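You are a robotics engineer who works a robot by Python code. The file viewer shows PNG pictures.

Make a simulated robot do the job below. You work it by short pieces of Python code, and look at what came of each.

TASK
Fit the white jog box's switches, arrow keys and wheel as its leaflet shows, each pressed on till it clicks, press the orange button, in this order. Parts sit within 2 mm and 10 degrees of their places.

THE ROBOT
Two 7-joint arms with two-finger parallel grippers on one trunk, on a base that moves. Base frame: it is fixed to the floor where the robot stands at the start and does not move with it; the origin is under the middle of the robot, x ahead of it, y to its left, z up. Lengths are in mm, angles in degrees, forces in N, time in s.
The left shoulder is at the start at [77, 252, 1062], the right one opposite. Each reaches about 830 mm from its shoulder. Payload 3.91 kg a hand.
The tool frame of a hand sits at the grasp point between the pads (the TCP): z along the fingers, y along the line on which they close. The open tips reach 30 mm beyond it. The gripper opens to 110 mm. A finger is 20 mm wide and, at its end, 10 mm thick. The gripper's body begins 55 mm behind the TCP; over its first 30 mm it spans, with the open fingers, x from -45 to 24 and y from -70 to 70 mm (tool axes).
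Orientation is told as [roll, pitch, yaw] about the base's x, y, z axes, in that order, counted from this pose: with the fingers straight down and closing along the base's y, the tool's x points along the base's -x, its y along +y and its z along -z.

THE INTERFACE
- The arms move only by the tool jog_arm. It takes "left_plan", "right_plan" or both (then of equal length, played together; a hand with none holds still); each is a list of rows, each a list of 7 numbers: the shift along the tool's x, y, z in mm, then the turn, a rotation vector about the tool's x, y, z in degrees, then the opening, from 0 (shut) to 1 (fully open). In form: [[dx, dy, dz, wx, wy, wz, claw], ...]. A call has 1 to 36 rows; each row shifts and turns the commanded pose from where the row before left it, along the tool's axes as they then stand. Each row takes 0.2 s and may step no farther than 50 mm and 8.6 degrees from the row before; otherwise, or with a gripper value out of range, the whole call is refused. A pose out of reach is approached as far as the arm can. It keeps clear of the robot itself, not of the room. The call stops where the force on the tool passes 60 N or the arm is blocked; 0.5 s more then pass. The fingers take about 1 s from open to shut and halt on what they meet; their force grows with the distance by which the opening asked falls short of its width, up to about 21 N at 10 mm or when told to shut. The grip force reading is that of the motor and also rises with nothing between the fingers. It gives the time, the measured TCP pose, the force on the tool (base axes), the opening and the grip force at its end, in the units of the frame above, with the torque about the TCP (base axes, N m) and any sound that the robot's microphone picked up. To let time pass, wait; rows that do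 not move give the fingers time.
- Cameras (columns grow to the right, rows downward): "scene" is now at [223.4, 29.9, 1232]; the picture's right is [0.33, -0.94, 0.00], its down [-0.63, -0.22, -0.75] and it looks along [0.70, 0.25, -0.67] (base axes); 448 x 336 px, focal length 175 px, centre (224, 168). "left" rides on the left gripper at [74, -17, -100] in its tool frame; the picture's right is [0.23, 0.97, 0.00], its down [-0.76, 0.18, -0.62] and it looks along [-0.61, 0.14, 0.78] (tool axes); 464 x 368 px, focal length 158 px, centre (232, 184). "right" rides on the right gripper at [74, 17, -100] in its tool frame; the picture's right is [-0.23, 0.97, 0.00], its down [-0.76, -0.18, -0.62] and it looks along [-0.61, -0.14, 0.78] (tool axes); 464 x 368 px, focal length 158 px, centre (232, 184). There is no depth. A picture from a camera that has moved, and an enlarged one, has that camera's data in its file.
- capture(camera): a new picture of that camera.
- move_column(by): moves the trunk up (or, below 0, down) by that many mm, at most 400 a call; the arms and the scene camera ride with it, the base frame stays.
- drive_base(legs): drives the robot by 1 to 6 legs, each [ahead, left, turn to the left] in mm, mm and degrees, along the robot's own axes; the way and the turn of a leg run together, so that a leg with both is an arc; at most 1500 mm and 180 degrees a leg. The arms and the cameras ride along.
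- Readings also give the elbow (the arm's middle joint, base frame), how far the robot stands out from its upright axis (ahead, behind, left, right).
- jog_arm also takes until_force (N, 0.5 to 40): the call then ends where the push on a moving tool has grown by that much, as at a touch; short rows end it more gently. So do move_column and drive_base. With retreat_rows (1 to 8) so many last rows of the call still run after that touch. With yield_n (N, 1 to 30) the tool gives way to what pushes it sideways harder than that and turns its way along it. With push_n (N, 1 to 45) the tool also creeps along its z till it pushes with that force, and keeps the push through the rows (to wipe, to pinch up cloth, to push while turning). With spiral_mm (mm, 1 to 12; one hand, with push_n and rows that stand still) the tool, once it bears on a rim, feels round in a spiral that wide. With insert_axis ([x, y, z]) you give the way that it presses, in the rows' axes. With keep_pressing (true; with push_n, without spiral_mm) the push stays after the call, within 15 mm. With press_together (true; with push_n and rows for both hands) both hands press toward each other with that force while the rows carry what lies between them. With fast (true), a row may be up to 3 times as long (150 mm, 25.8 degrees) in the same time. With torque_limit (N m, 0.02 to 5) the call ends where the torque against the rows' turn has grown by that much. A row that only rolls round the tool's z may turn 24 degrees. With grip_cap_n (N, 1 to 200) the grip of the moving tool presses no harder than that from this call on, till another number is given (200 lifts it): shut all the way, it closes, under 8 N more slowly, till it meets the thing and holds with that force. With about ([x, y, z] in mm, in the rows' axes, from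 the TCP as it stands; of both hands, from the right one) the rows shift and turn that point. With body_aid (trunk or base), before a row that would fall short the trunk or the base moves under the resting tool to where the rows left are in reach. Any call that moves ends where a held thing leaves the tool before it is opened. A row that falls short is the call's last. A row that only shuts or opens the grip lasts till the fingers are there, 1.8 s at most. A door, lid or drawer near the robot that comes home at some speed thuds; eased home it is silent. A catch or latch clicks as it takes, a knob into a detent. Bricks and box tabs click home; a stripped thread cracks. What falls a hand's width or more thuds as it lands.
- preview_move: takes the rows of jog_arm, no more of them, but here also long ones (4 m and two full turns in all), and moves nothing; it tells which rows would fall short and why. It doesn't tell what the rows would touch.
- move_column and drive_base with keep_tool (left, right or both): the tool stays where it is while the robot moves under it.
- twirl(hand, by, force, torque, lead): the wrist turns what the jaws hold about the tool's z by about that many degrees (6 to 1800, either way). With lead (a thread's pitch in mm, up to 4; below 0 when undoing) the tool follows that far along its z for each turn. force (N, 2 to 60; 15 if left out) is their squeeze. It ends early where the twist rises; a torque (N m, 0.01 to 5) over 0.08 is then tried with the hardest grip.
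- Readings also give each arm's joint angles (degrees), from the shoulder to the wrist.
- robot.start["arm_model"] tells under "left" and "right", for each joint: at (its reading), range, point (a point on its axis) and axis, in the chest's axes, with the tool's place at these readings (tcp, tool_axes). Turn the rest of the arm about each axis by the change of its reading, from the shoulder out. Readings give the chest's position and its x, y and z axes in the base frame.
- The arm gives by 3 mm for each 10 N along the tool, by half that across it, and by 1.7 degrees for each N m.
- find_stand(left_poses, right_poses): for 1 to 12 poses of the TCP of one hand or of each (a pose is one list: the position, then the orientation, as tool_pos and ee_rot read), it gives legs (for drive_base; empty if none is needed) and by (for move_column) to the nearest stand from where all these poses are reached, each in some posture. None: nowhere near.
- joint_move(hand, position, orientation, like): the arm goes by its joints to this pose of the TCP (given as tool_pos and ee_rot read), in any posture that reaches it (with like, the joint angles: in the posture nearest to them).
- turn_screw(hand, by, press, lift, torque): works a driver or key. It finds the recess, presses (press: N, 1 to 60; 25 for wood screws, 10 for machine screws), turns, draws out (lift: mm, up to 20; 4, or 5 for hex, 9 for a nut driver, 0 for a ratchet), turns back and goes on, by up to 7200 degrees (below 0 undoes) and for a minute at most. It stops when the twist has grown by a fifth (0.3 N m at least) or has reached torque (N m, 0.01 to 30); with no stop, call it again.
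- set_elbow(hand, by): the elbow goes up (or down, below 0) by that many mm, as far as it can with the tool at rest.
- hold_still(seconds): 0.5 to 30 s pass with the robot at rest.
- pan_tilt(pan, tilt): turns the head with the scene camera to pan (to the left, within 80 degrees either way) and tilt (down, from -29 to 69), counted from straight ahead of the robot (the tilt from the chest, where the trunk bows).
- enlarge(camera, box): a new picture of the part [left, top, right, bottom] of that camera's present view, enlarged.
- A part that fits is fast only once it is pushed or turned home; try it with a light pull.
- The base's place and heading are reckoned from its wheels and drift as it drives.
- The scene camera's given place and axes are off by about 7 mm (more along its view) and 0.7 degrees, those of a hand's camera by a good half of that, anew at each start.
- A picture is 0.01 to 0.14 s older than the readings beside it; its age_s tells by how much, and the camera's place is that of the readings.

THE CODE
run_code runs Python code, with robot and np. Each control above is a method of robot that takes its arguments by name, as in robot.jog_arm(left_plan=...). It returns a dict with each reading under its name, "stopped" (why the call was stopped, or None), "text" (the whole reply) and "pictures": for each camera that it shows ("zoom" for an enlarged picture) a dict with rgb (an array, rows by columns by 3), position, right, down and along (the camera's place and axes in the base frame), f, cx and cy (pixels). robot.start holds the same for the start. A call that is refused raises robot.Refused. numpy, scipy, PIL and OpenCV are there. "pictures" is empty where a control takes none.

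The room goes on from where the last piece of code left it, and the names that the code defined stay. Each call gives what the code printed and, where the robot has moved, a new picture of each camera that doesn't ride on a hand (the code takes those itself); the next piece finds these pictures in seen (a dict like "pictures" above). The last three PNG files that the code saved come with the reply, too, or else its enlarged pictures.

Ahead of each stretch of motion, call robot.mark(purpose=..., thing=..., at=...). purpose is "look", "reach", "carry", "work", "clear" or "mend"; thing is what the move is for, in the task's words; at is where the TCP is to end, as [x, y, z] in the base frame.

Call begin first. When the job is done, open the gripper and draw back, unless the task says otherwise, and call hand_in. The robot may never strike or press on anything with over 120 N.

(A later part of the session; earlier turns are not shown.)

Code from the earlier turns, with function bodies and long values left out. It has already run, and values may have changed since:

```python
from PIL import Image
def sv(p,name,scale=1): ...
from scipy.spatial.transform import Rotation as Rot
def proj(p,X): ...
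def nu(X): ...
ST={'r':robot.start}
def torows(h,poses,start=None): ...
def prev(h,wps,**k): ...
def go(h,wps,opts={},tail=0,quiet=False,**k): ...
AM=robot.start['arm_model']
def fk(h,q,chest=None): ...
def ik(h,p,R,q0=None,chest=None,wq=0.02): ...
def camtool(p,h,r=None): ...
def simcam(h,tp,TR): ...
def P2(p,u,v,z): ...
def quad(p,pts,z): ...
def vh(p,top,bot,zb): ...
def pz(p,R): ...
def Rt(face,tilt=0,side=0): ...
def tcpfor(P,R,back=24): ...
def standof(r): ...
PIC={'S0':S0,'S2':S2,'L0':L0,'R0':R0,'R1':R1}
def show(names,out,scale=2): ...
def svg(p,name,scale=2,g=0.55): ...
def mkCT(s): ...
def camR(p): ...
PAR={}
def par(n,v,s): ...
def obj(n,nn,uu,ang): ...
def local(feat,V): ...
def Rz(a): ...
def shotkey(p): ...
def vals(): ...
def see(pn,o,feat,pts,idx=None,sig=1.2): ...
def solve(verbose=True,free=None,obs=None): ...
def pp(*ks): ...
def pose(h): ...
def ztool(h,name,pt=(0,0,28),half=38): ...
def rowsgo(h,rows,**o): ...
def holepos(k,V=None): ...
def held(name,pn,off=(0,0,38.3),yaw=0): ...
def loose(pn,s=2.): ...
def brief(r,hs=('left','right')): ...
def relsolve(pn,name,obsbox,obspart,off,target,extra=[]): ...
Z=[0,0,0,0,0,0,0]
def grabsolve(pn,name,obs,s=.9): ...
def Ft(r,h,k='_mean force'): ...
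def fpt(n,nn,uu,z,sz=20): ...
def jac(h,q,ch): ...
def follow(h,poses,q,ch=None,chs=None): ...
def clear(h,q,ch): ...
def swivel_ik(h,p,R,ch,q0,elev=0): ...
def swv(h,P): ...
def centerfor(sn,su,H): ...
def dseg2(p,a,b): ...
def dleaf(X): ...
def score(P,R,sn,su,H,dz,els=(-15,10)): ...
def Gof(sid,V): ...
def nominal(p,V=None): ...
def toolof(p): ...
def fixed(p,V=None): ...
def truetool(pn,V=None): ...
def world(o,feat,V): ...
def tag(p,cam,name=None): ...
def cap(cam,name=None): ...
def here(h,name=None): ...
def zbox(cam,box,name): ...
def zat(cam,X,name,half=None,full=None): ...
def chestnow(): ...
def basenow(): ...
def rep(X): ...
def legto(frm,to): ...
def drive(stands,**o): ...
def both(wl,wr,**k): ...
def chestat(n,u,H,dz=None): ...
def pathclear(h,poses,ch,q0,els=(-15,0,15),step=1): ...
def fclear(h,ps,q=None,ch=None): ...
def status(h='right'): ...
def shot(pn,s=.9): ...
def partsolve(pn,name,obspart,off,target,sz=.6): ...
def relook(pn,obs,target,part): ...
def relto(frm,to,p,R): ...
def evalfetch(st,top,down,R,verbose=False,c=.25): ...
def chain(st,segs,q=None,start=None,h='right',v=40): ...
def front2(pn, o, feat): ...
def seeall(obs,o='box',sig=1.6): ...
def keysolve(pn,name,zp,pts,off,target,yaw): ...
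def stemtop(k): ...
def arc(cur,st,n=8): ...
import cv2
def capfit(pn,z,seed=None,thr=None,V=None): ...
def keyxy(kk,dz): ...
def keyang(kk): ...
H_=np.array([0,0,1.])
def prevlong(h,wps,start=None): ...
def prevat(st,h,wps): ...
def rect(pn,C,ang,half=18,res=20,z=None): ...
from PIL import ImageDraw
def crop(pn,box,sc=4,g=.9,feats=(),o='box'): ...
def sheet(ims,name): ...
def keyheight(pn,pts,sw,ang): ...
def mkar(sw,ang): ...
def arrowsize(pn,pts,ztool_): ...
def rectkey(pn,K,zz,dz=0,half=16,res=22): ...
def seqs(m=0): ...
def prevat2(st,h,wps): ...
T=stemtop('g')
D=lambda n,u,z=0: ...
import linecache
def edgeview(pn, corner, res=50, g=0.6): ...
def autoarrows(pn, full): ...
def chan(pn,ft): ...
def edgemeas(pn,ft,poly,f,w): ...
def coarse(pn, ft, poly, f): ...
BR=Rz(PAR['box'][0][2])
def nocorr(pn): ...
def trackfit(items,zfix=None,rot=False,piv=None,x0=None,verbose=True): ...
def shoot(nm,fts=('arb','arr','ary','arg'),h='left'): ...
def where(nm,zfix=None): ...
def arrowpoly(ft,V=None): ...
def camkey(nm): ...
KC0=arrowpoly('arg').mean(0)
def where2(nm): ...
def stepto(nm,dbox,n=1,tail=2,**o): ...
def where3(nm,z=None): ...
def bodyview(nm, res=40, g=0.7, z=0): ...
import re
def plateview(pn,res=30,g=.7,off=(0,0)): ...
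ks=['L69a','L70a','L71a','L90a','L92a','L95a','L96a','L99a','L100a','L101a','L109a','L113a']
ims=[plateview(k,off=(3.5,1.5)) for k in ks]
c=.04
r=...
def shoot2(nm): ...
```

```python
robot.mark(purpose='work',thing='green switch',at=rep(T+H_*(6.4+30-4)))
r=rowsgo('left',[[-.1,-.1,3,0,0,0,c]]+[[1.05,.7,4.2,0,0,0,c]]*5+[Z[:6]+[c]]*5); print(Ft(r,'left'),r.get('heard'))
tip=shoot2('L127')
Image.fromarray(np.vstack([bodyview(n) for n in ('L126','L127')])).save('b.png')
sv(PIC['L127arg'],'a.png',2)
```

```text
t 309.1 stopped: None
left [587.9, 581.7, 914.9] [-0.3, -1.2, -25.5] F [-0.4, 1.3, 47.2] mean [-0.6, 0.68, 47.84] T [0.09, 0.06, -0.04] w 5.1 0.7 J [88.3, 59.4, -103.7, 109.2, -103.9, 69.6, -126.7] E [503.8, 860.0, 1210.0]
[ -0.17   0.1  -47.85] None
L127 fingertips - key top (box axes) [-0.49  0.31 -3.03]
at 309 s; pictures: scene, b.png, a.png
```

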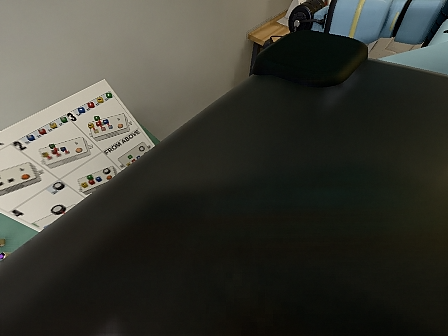

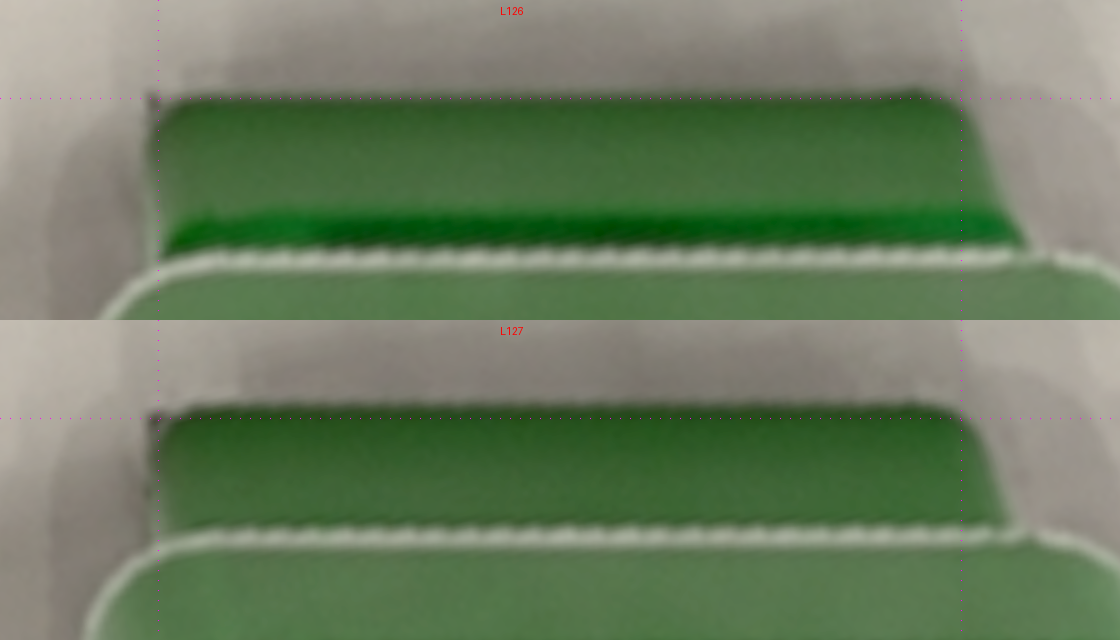

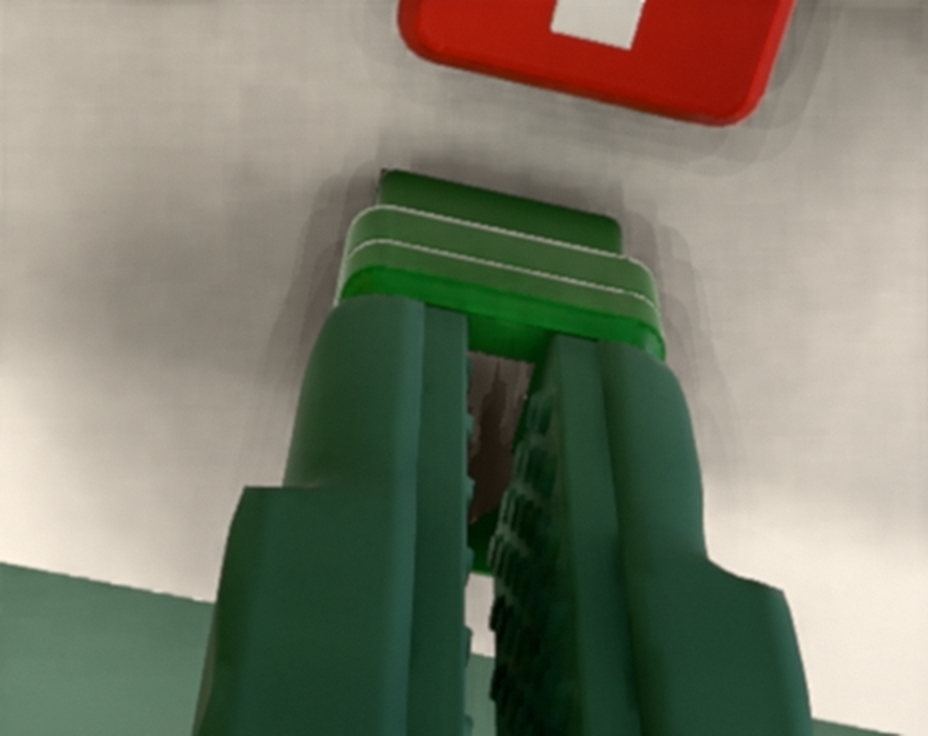

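```python
r=rowsgo('left',[[.3,.1,1.6,0,0,0,c],[.2,0,1.5,0,0,0,c]]+[Z[:6]+[c]]*8); print(Ft(r,'left'),r.get('heard'))
tip=shoot2('L128')
Image.fromarray(np.vstack([bodyview(n) for n in ('L126','L127','L128')])).save('b.png')
```

```text
t 311.2 stopped: None
left [587.8, 581.9, 914.9] [-0.3, -1.5, -25.7] F [-0.7, -0.3, 48.7] mean [-0.6, 0.07, 49.22] T [0.07, 0.05, 0.01] w 5.1 0.2 J [88.2, 59.5, -103.7, 109.4, -104.1, 69.4, -126.8] E [504.7, 862.1, 1212.8]
[ -0.72  -0.45 -49.22] None
L128 fingertips - key top (box axes) [-0.53  0.41 -3.03]
at 311 s; pictures: scene, b.png
```

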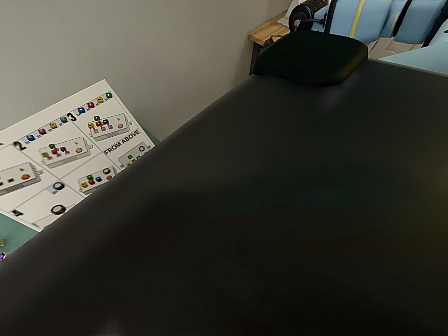

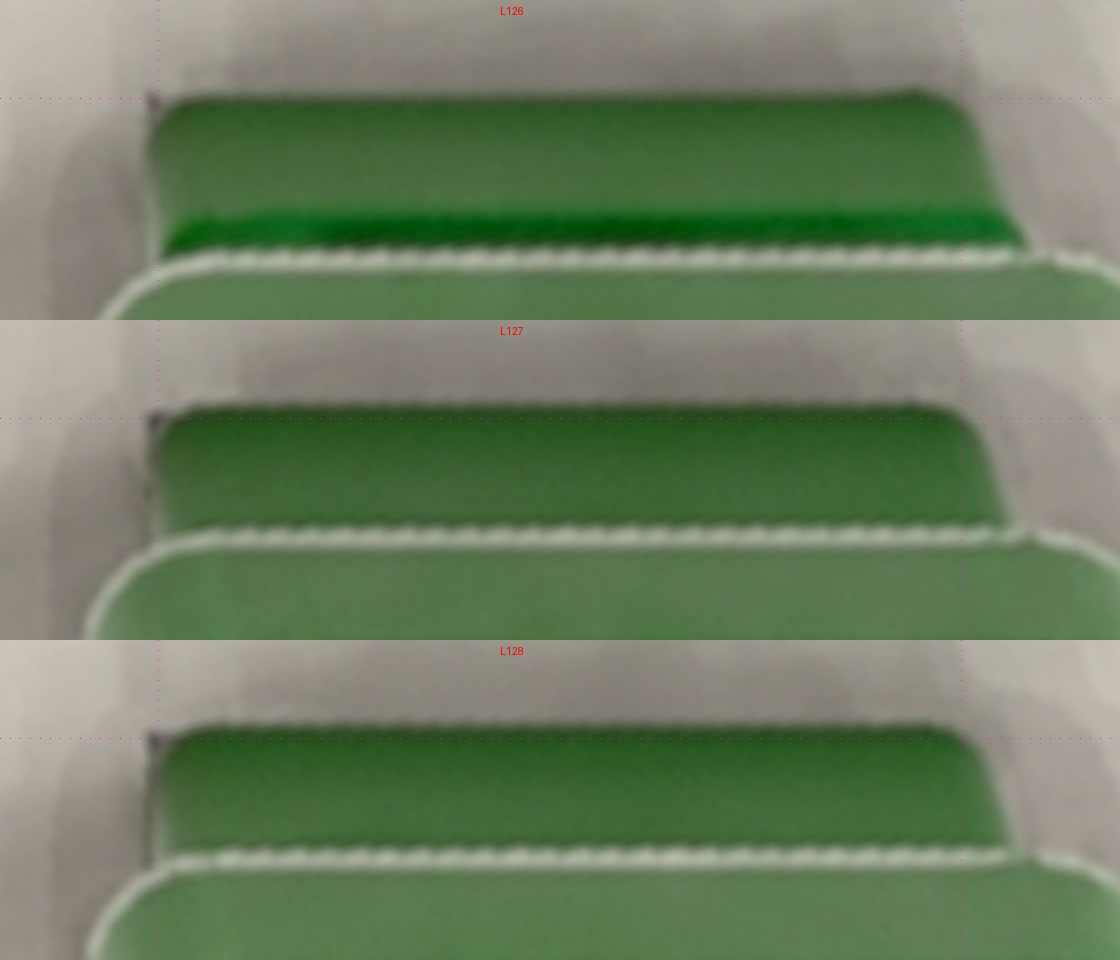

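```python
def plateview2(pn,sw,res=30,g=.7,off=(0,0),span=(-14,-5),corr=True):
    f=fixed(PIC[pn]) if corr else nocorr(pn); a=(np.arange(32*res)+.5)/res-16; b=(np.arange(int((span[1]-span[0])*res))+.5)/res+span[0]; A,B=np.meshgrid(a,b)
    X=holepos(sw)+(A[...,None]+off[1])*BR[:,1]+(B[...,None]+off[0])*BR[:,0]
    uv=proj(f,X); im=cv2.remap(np.ascontiguousarray(PIC[pn]['rgb']),(uv[...,0]-.5).astype(np.float32),(uv[...,1]-.5).astype(np.float32),cv2.INTER_CUBIC); im=((im/255.)**g*255).astype(np.uint8)
    I=Image.fromarray(im); ImageDraw.Draw(I).text((450,5),pn,fill=(255,0,0)); return np.asarray(I)
print([k for k in PIC if re.match(r'R(2[0-9]|3[0-9]|4[0-6])',k)])
ks=['R21g','R26a','R27a','R29a','R30a','R31a']
ims=[plateview2(k,'b',g=1.0) for k in ks]
Image.fromarray(np.hstack([np.vstack(ims[:3]),np.vstack(ims[3:])])).save('a.png')
sheet([crop('L115'+ft,(150,0,900,736),.85,.8) for ft in ('arb','ary')],'b.png')
```

```text
['R20', 'R20g_full', 'R20g', 'R21', 'R21g_full', 'R21g', 'R21s', 'R22', 'R22k', 'R23', 'R23g_full', 'R23g', 'R24', 'R24g_full', 'R24g', 'R25', 'R25g_full', 'R25g', 'R25a', 'R25b', 'R26', 'R26a', 'R27', 'R27a', 'R28', 'R28a', 'R29', 'R29a', 'R30', 'R30a', 'R31', 'R31a', 'R45', 'R46', 'R46b', 'R46y', 'R46s', 'R46l1', 'R46l2']
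at 311 s; pictures: a.png, b.png
```

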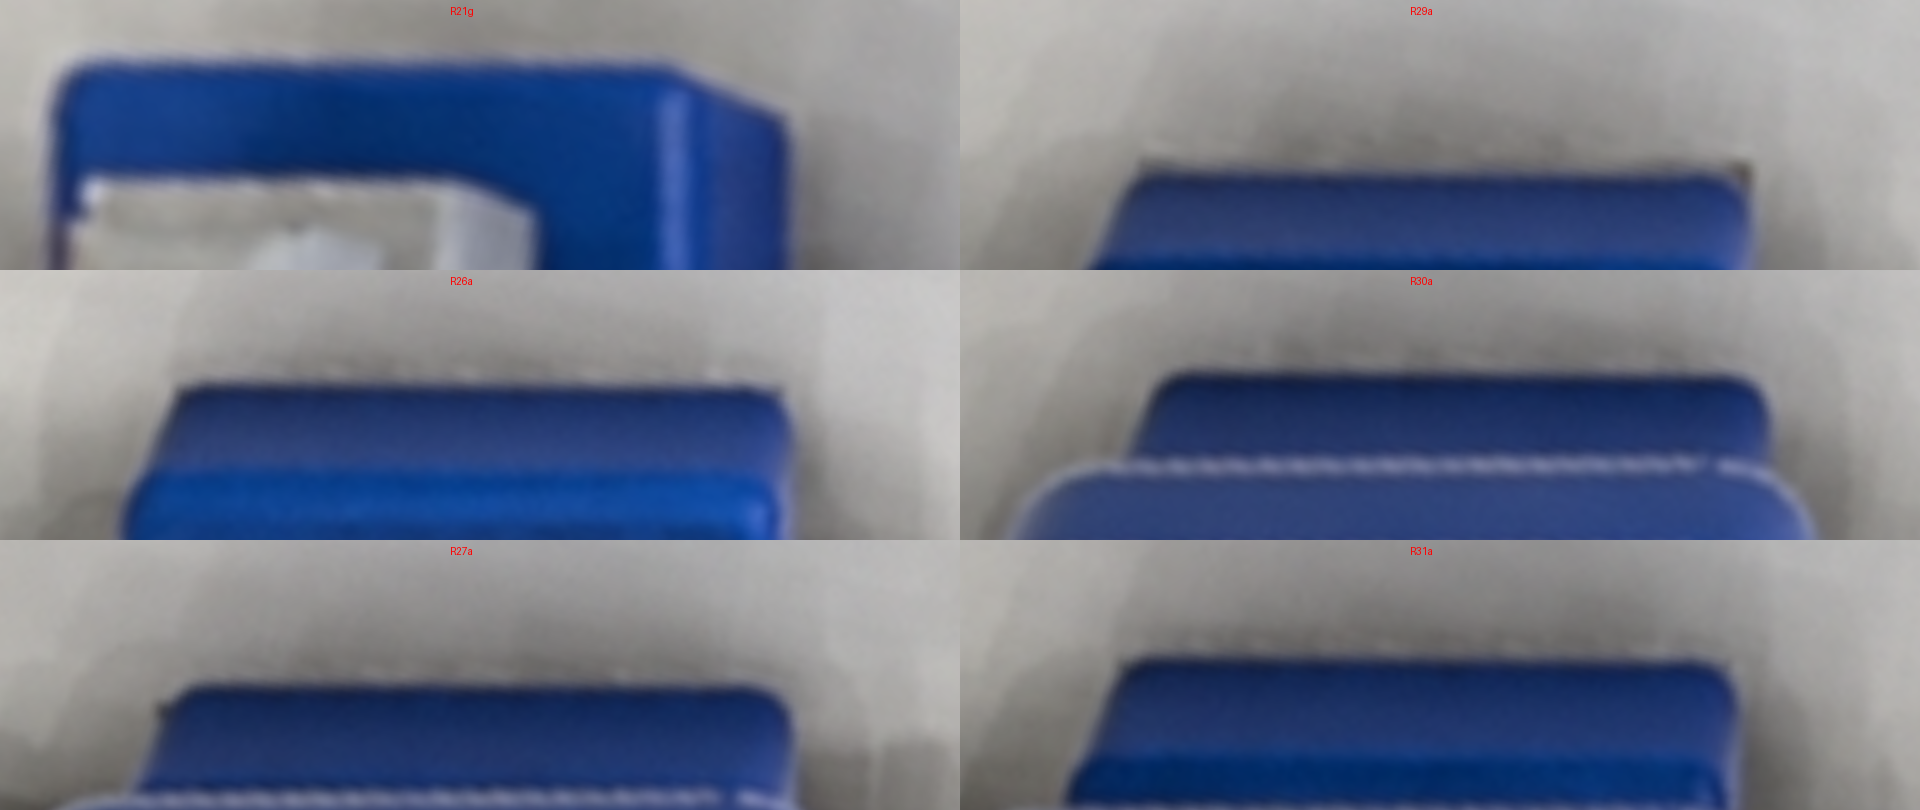

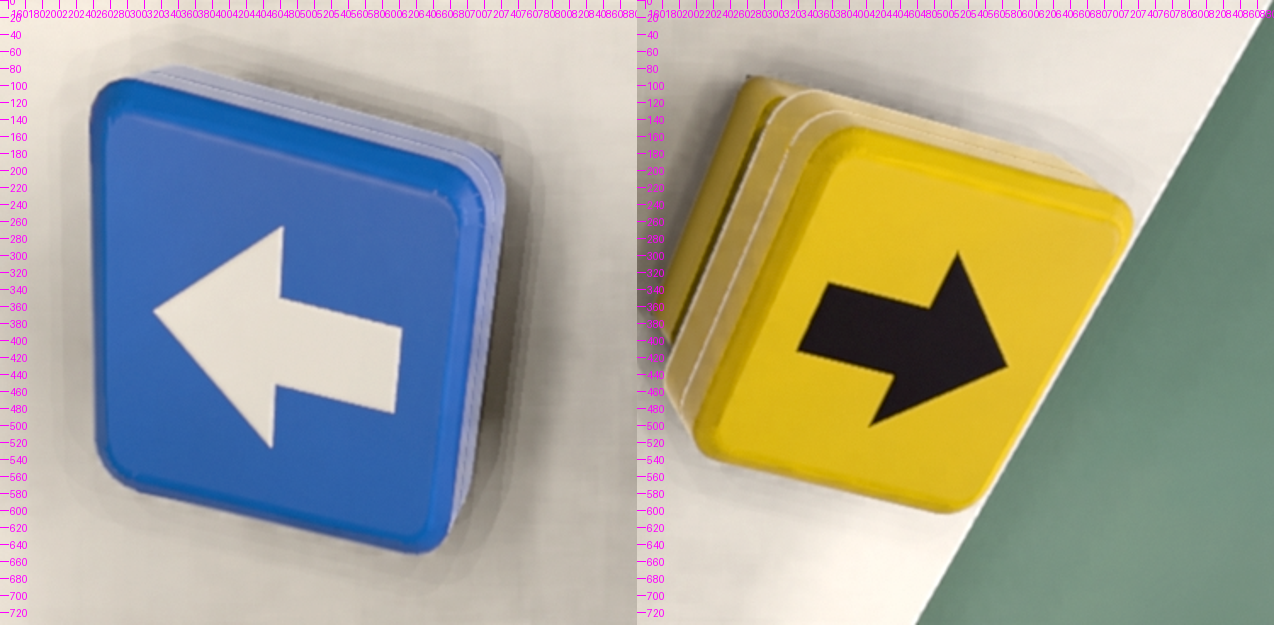

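```python
def topview(nm,ft,sw,z,res=24,g=.8,half=17,lines=()):
    xf,pv=trackfit([(nm+f_,f_) for f_ in ('arb','arr','ary')],piv=KC0,verbose=False)
    f=nocorr(nm+ft); a=(np.arange(2*half*res)+.5)/res-half; A,B=np.meshgrid(a,a)
    X=holepos(sw)+H_*z+A[...,None]*BR[:,1]+B[...,None]*BR[:,0]
    X=(X-KC0)@Rot.from_rotvec(BR@xf[3:6],degrees=True).as_matrix().T+KC0+BR@xf[:3]
    uv=proj(f,X); im=cv2.remap(np.ascontiguousarray(PIC[nm+ft]['rgb']),(uv[...,0]-.5).astype(np.float32),(uv[...,1]-.5).astype(np.float32),cv2.INTER_CUBIC); im=((im/255.)**g*255).astype(np.uint8)
    for l in lines:
        for s in (-1,1):
            k=int((half+s*l)*res); im[k,::6]=(255,0,255); im[::6,k]=(255,0,255)
    I=Image.fromarray(im); ImageDraw.Draw(I).text((5,5),'%s %s z=%.1f'%(nm,ft,z),fill=(255,0,0)); return np.asarray(I)
Image.fromarray(np.hstack([topview('L115','ary','y',16,lines=(12,13)),topview('L115','ary','y',9.6,lines=(10,11))])).save('a.png')
Image.fromarray(np.hstack([topview('L115','arg','g',16,lines=(12,13)),topview('L115','ary','y',0,lines=(10,11))])).save('b.png')
print({k:PAR[k][0] for k in PAR if not k.startswith('shot') and len(PAR[k][0])<4 and not k.startswith('d_')})
print(ST['r']['text'])
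print([(j['range']) for j in AM['left']['joints']] if 'joints' in AM['left'] else AM['left'].keys())
```

```text
{'zt': array([819.89]), 'collar': array([ 5.53, 21.52]), 'pad': array([ 9.66,  0.87, 30.04]), 'boxd': array([41.89, 10.04, 38.75]), 'gsw': array([450.51, 206.42, -46.24]), 'ysw': array([415.12, 530.85,  20.41]), 'rkey': array([ 333.36,  325.94, -134.96]), 'gkey': array([294.45, 244.31, 115.57]), 'box': array([547.94, 597.84, -25.71]), 'bsw': array([811.77, 295.35, -16.85]), 'rsw': array([868.32, 382.15,   4.8 ]), 'bkey': array([776.38, 161.39, 154.7 ]), 'ykey': array([708.23, 746.06, -48.07])}
time: 311.2
left_tool_pos: [587.8, 581.9, 914.9]
left_ee_rot: [-0.3, -1.5, -25.7]
left_contact_force: [-0.7, -0.3, 48.7]
left_mean force: [-0.6, 0.07, 49.22]
left_torque: [0.07, 0.05, 0.01]
left_grip_width: 5.1
left_finger_force: 0.2
left_joint angles: [88.2, 59.5, -103.7, 109.4, -104.1, 69.4, -126.8]
left_elbow: [504.7, 862.1, 1212.8]
right_tool_pos: [85.7, -220.9, 997.4]
right_ee_rot: [0.0, 0.2, -163.7]
right_contact_force: [0.1, 0.4, -0.5]
right_mean force: [-0.11, 0.13, -0.31]
right_torque: [0.0, 0.03, -0.01]
right_grip_width: 39.0
right_finger_force: 20.7
right_joint angles: [60.0, 98.0, -67.7, 94.9, -86.2, 73.4, -44.8]
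right_elbow: [-157.8, -54.2, 1275.7]
left joints allow a turn about the tool's z of: [40.0, -300.0]
trunk travel left (down, up): [-507.0, 7.0]
robot x, y, heading: [97.4, 475.1, -25.7]
stands out: [447.0, 280.0, 595.0, 688.0]
chest position: [82.5, 478.5, 1257.0]
chest axes: [[0.8906, -0.429, -0.151], [0.4342, 0.9008, 0.0017], [0.1353, -0.0671, 0.9885]]
head pan, tilt: [-48.0, 62.0]
dict_keys(['at', 'range', 'point', 'axis', 'slides', 'tcp', 'tool_axes'])
at 311 s; pictures: a.png, b.png
```

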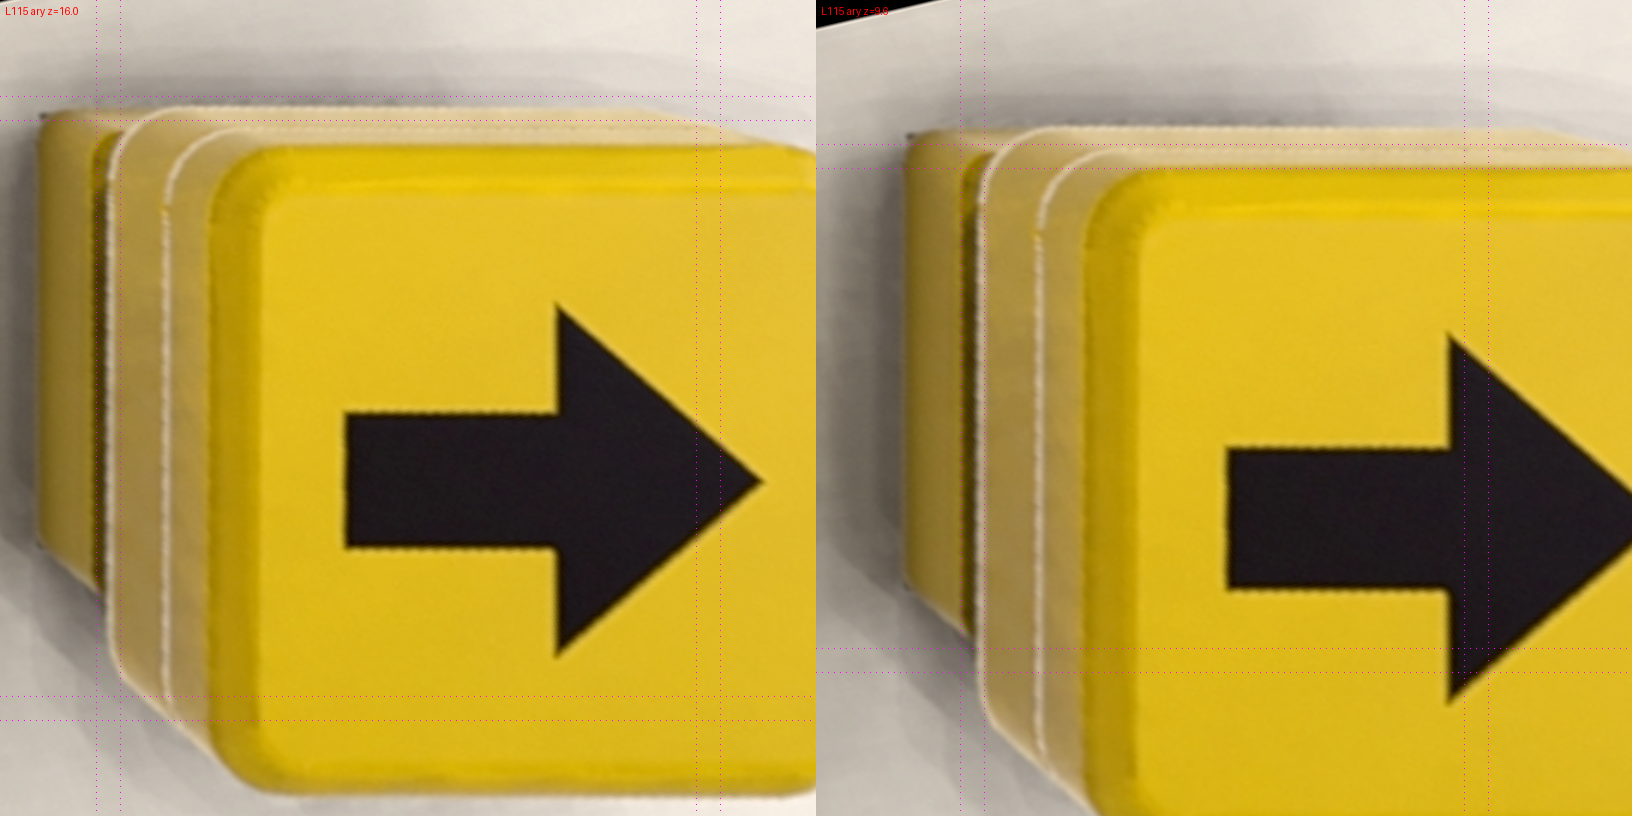

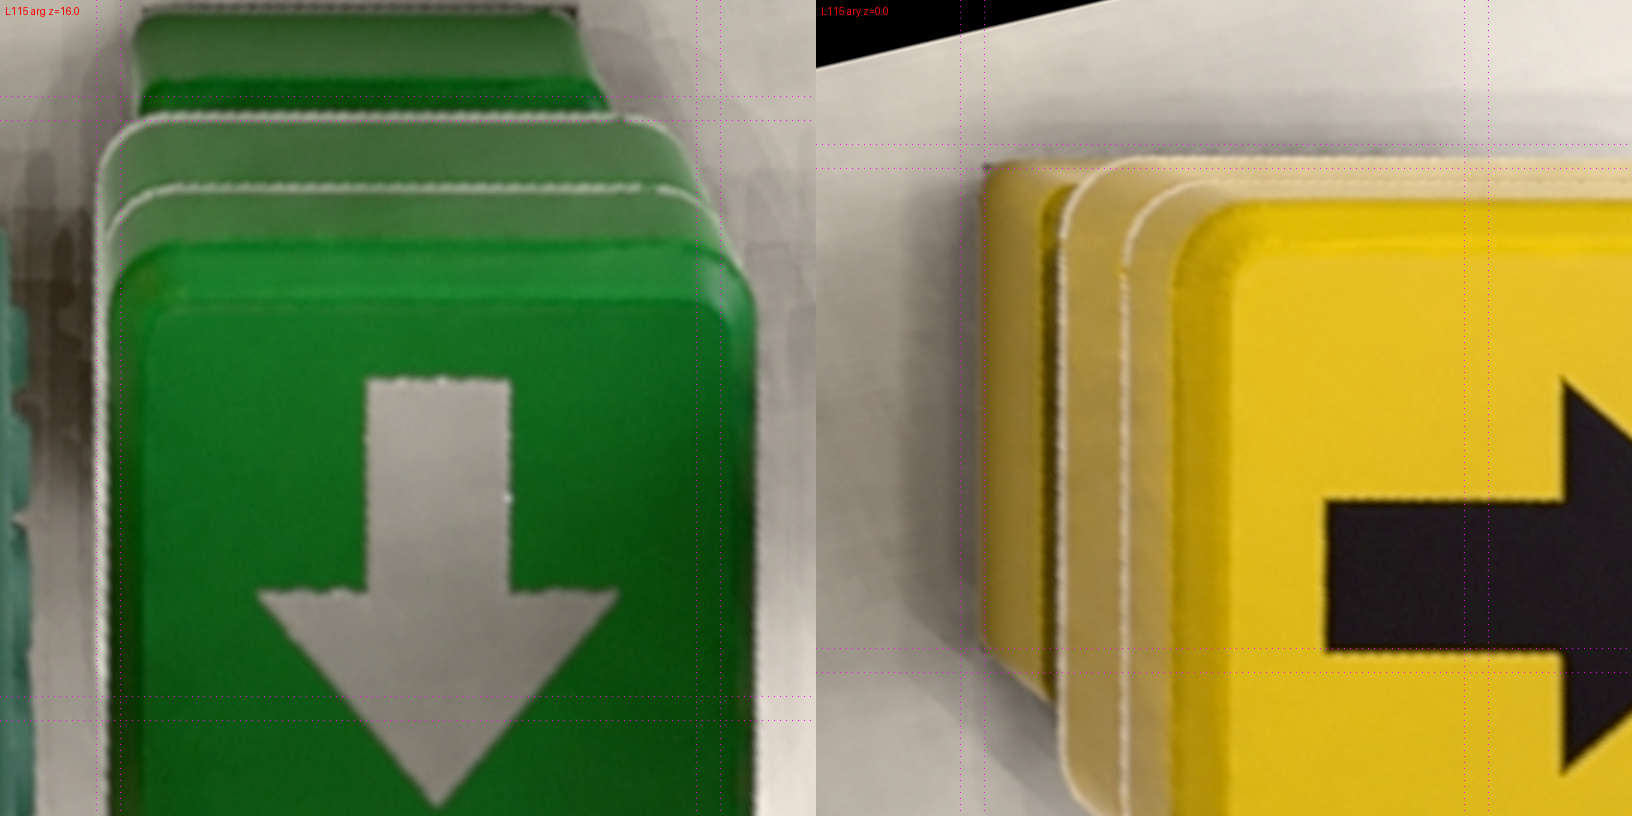

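```python
for i in range(3):
    r=rowsgo('left',[[-.6,-.45,0,0,0,0,c]]*2+[Z[:6]+[c]]*2); F=Ft(r,'left'); print(F,r.get('heard'))
    tip=shoot2('L129%s'%'xyz'[i])
    if r.get('heard') or (tip[0]>0.1 and tip[1]<-.1): break
Image.fromarray(np.vstack([bodyview(n) for n in ['L128']+['L129%s'%'xyz'[k] for k in range(i+1)]])).save('b.png')
```

```text
t 312.1 stopped: None
left [588.2, 581.5, 914.8] [-0.3, -1.1, -25.5] F [-3.1, 2.7, 52.5] mean [-2.85, 2.59, 51.95] T [0.16, 0.15, 0.02] w 5.1 0.4 J [89.9, 59.0, -105.6, 109.0, -103.2, 68.8, -126.7] E [503.7, 857.5, 1217.9]
[  2.69   0.84 -52.02] None
L129x fingertips - key top (box axes) [-0.19  0.28 -3.13]
t 313.0 stopped: None
left [589.2, 580.6, 914.8] [0.0, -1.1, -25.5] F [-2.7, 6.3, 51.7] mean [-2.65, 5.64, 52.14] T [0.26, 0.12, 0.0] w 5.1 0.1 J [89.9, 58.8, -105.7, 109.0, -103.4, 69.1, -126.4] E [505.8, 856.7, 1215.4]
[  3.82   3.95 -52.22] None
L129y fingertips - key top (box axes) [ 0.08  0.07 -3.13]
t 313.9 stopped: None
left [589.5, 580.4, 914.8] [0.2, -1.0, -25.5] F [-4.3, 6.9, 51.9] mean [-4.41, 6.07, 52.25] T [0.28, 0.19, -0.01] w 5.1 0.3 J [89.9, 58.6, -105.6, 108.6, -103.1, 69.3, -126.6] E [507.0, 854.1, 1213.1]
[  5.68   3.76 -52.34] None
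L129z fingertips - key top (box axes) [ 0.3   0.   -3.05]
at 314 s; pictures: scene, b.png
```

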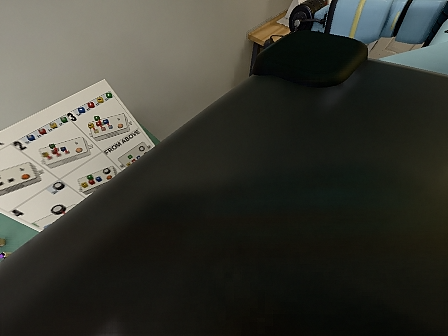

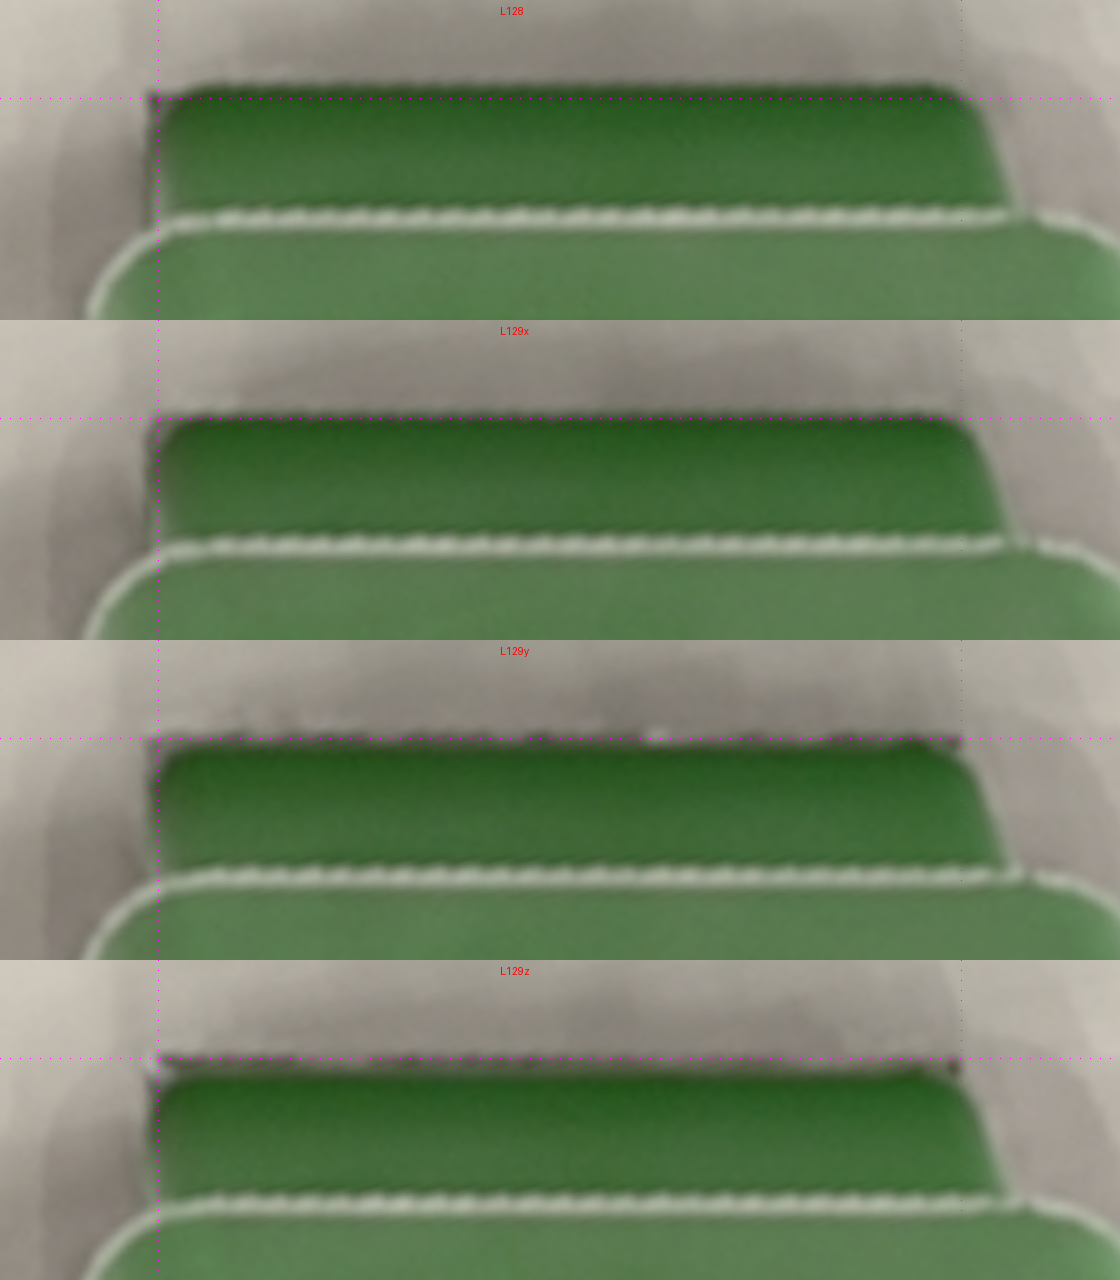

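```python
robot.mark(purpose='mend',thing='green arrow key',at=rep(holepos('g')+H_*(12.5+30)))
r=rowsgo('left',[[-.9,-.4,-10,0,0,0,c],[-.9,-.4,-11,0,0,0,c],[-.35,-.1,-9.5,0,0,0,c],Z[:6]+[c]]); print(Ft(r,'left','_contact_force'),r.get('heard'))
tip=shoot2('L130')
Image.fromarray(np.vstack([bodyview(n) for n in ['L129z','L130']])).save('b.png')
sv(PIC['L130arg'],'a.png',2)
```

```text
t 315.6 stopped: None
left [589.8, 580.2, 919.7] [-0.1, -0.5, -25.4] F [0.3, 0.2, -0.2] mean None T [0.01, 0.02, -0.03] w 5.0 0.1 J [90.5, 59.0, -105.0, 109.7, -102.5, 70.3, -126.3] E [507.0, 859.4, 1218.4]
[-0.18  0.31  0.2 ] None
L130 fingertips - key top (box axes) [ 0.39 -0.68  2.82]
at 316 s; pictures: scene, b.png, a.png
```

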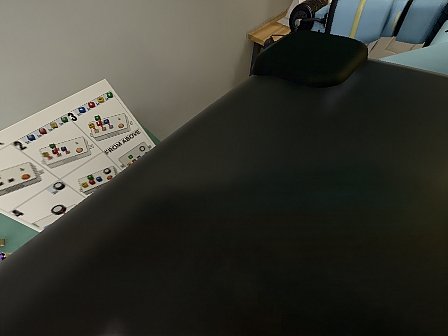

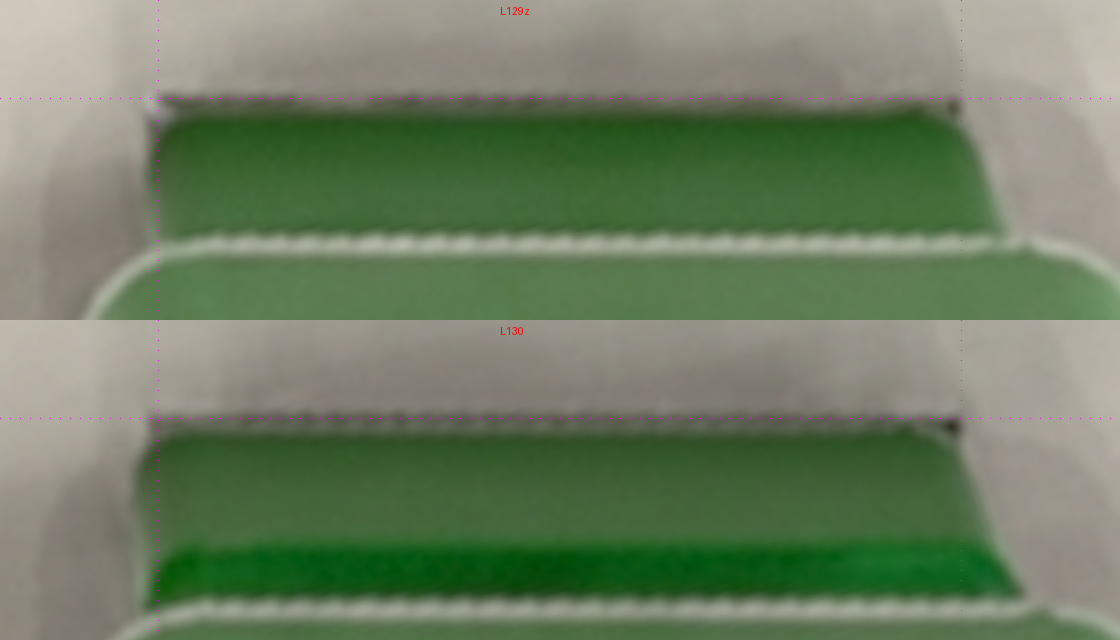

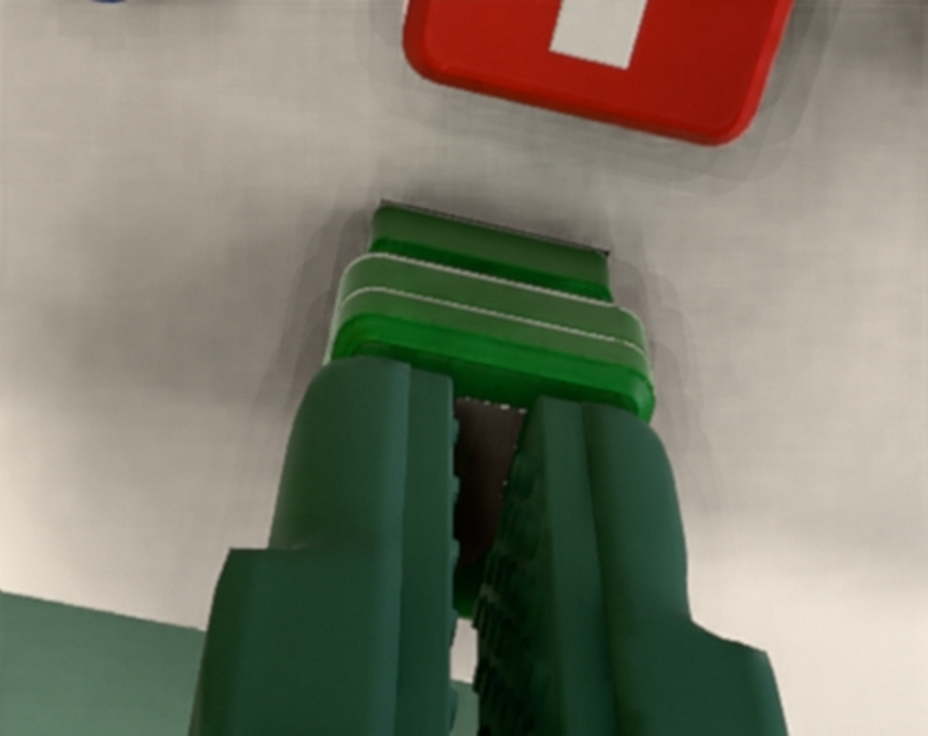

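```python
r=rowsgo('left',[Z[:6]+[.29],[.3,.5,9.5,0,0,0,.29],[0,0,8.8,0,0,0,.29],Z,Z,Z]); print(Ft(r,'left'),r.get('heard'))
tip=shoot2('L131'); xf,xg=where('L131',0)
o_,B_=camkey('L131'); KCAM=B_.T@(KC0+BR@xg[:3]-o_)
sv(PIC['L131arg'],'a.png',2)
```

```text
t 318.3 stopped: None
left [590.7, 580.8, 901.2] [-0.1, -0.2, -25.6] F [-0.4, 0.1, -0.4] mean [-0.11, -0.08, 0.45] T [0.0, -0.01, 0.0] w 24.5 20.9 J [88.5, 58.1, -105.5, 107.9, -103.6, 68.6, -126.7] E [504.3, 853.7, 1209.5]
[ 0.06 -0.12 -0.45] None
L131 fingertips - key top (box axes) [  0.31   0.06 -15.15]
['arb', 'arr', 'ary'] shift [ 1.53  1.39 -1.8 ] rot [ 0.01  0.05 -0.12] dil -0.05 n 330 rms 0.3
['arg'] shift [ 2.82  1.78 -1.8 ] rot [ 0.02 -0.17 -0.08] dil 0.38 n 80 rms 0.32
L131 green - true place (box axes: x away from camera, y left) [1.29 0.39 0.  ] yaw 0.04
at 318 s; pictures: scene, a.png
```

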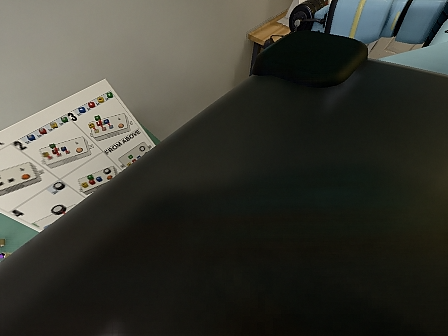

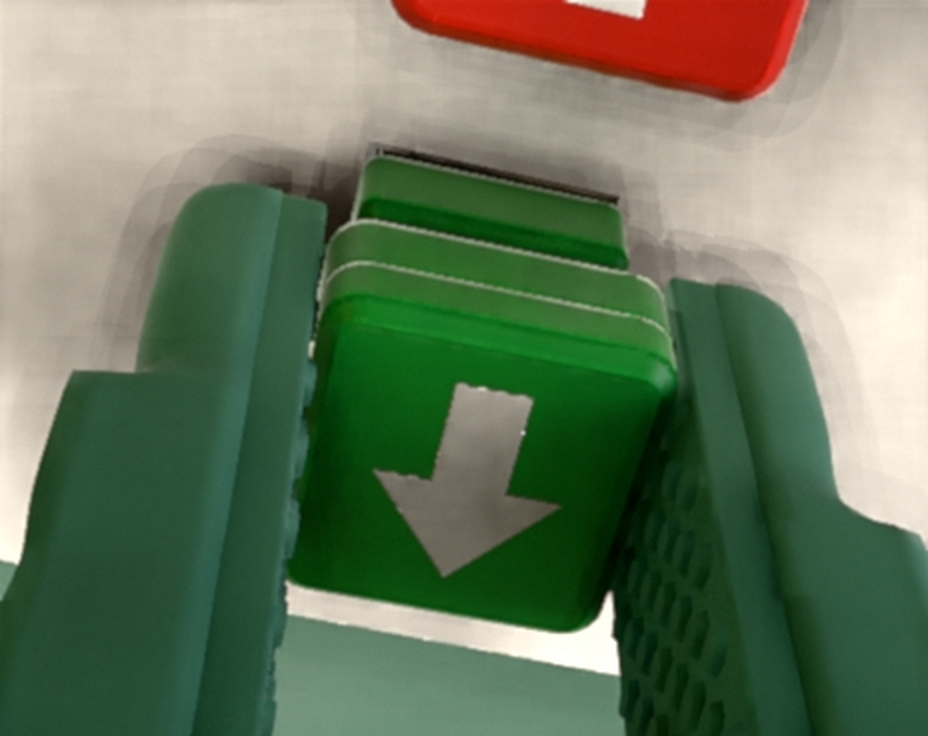

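```python
xf,xg=where('L131')
where3('L131')
Image.fromarray(np.vstack([bodyview(n) for n in ['L130','L131','L122']])).save('b.png')
```

```text
['arb', 'arr', 'ary'] shift [ 1.53  1.39 -1.8 ] rot [ 0.01  0.05 -0.12] dil -0.05 n 330 rms 0.3
['arg'] shift [ 1.67  1.52 -0.06] rot [ 0.02 -0.01 -0.  ] dil 0.02 n 80 rms 0.25
L131 green - true place (box axes: x away from camera, y left) [0.14 0.13 1.73] yaw 0.11
L131 green - seat [0.23 0.15 1.59] rot [ 0.1  -0.16  0.11]
at 318 s; pictures: b.png
```

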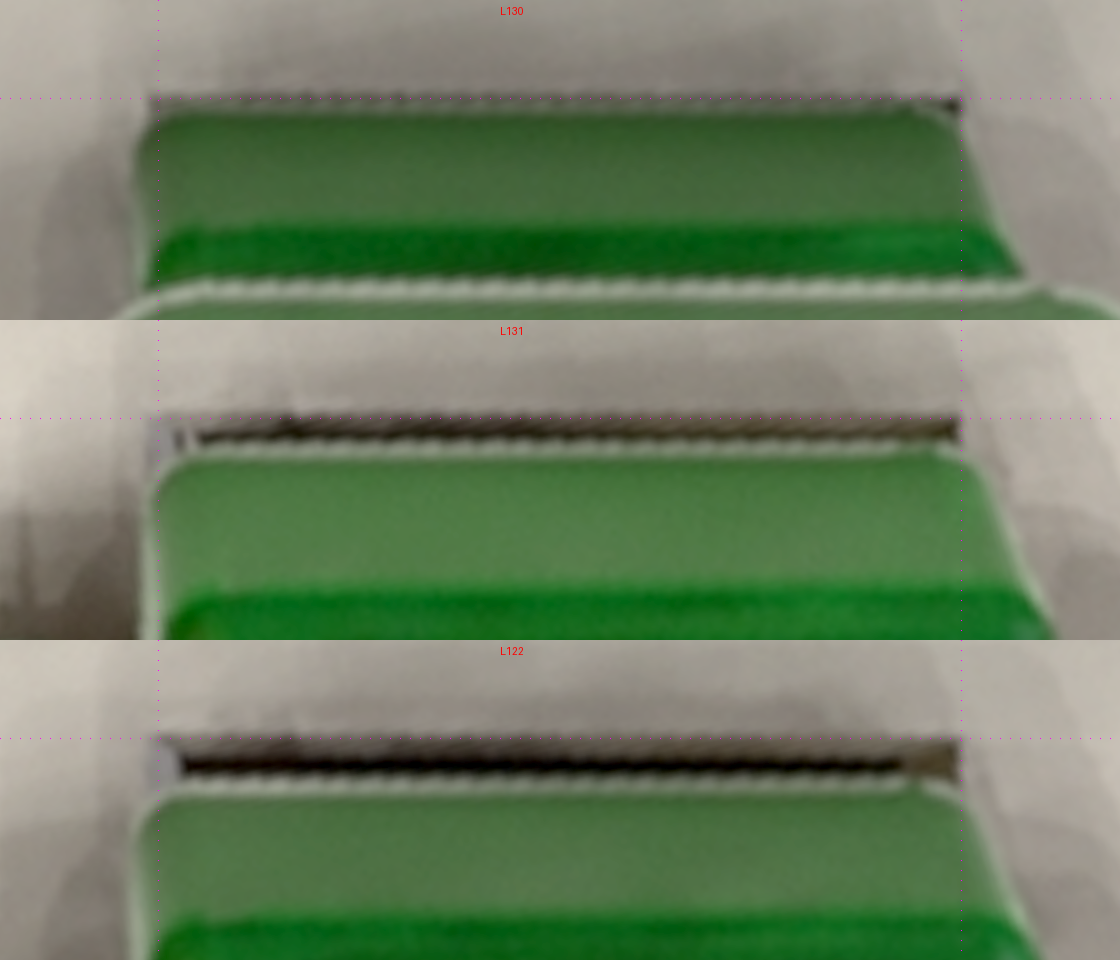

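```python
xf,xg=where('L131',1.45); o_,B_=camkey('L131'); KCAM=B_.T@(KC0+BR@xg[:3]-o_)
robot.mark(purpose='mend',thing='green arrow key',at=rep(holepos('g')+H_*(12.5+30)+BR[:,1]*3))
for i in range(2):
    r=rowsgo('left',[[0,.9,.2,0,0,0,0]]*2+[Z]*2); F=Ft(r,'left'); print(F,Ft(r,'left','_torque'),r.get('heard'))
    if r.get('heard'): break
shoot('L132'); where2('L132'); where3('L132')
sv(PIC['L132arg'],'a.png',2)
```

```text
['arb', 'arr', 'ary'] shift [ 1.53  1.39 -1.8 ] rot [ 0.01  0.05 -0.12] dil -0.05 n 330 rms 0.3
['arg'] shift [ 1.86  1.56 -0.35] rot [ 0.02 -0.03 -0.02] dil 0.08 n 80 rms 0.25
L131 green - true place (box axes: x away from camera, y left) [0.32 0.17 1.45] yaw 0.1
t 319.2 stopped: None
left [589.8, 580.2, 901.3] [-0.2, -0.2, -25.5] F [-1.4, -1.7, 1.3] mean [-1.32, -2.09, 0.06] T [-0.05, 0.09, -0.01] w 24.5 21.4 J [88.4, 58.2, -105.5, 107.7, -103.4, 68.4, -127.0] E [502.0, 855.1, 1210.3]
[ 0.29 -2.45 -0.05] [0.08 0.06 0.01] None
t 320.1 stopped: None
left [590.0, 580.5, 901.4] [-0.6, -0.1, -25.6] F [-2.0, -3.8, 0.8] mean [-3.48, -4.0, 0.64] T [-0.22, 0.15, -0.03] w 24.5 21.0 J [88.3, 58.4, -105.4, 107.6, -103.1, 68.1, -127.5] E [505.6, 855.9, 1210.7]
[ 1.41 -5.12 -0.59] [0.26 0.04 0.03] None
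L132 box shift [ 2.54  0.99 -1.98] [ 0.04  0.06 -0.15] | slip in grip [ 0.01 -0.03  0.  ] | green - seat (box axes) [0.47 0.96 0.97] yaw 0.09
L132 green - seat [0.55 0.98 0.84] rot [-0.4  -0.4   0.03]
at 320 s; pictures: scene, a.png
```

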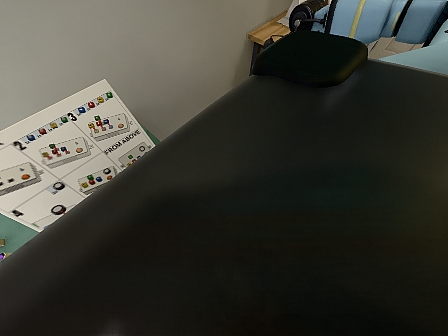

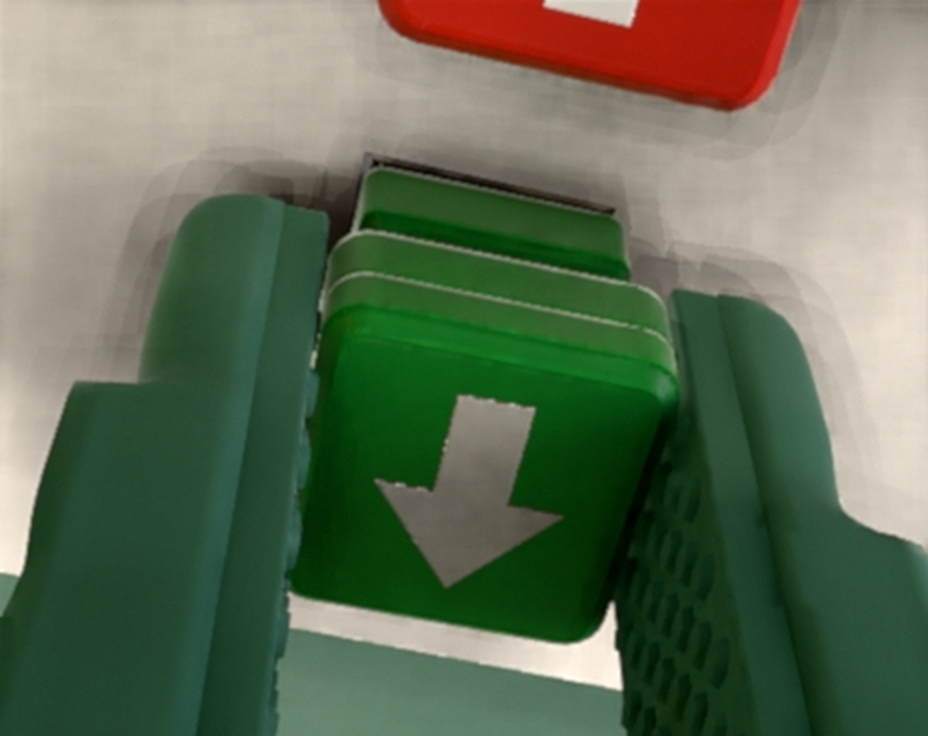

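```python
for i in range(2):
    r=rowsgo('left',[[.2,.8,0,0,0,0,0]]*2+[Z]*2); F=Ft(r,'left'); print(F,Ft(r,'left','_torque'),r.get('heard'))
    shoot('L133'); e=where2('L133')
    if r.get('heard') or F[1]>-6: break
where3('L133')
sv(PIC['L133arg'],'a.png',2)
```

```text
t 321.0 stopped: None
left [589.2, 582.4, 903.0] [-0.9, -0.4, -25.7] F [-3.1, -8.5, 0.4] mean [-2.31, -7.78, 0.97] T [-0.37, 0.06, -0.03] w 24.5 20.8 J [88.2, 58.8, -105.3, 108.0, -103.2, 67.8, -127.6] E [500.8, 858.9, 1209.7]
[-1.3  -8.03 -0.83] [ 0.36 -0.11  0.03] None
L133 box shift [ 2.95  1.12 -1.5 ] [ 0.08  0.03 -0.07] | slip in grip [ 0.01 -0.04  0.  ] | green - seat (box axes) [-0.04  1.27  1.31] yaw 0.11
t 321.9 stopped: None
left [588.6, 583.4, 902.4] [-1.2, -0.5, -25.8] F [-3.2, -10.6, -0.5] mean [-3.19, -10.4, 0.92] T [-0.5, 0.17, 0.01] w 24.5 21.0 J [88.2, 59.1, -105.2, 108.0, -103.1, 67.6, -128.0] E [502.4, 858.5, 1210.5]
[ -1.66 -10.77  -0.68] [ 0.52 -0.06 -0.01] None
L133 box shift [ 1.96  2.   -2.28] [ 0.05  0.06 -0.02] | slip in grip [-0.1  -0.01  0.  ] | green - seat (box axes) [-0.61  2.    1.59] yaw -0.1
L133 green - seat [-0.55  2.03  1.5 ] rot [-1.66 -0.5  -0.28]
at 322 s; pictures: scene, a.png
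```

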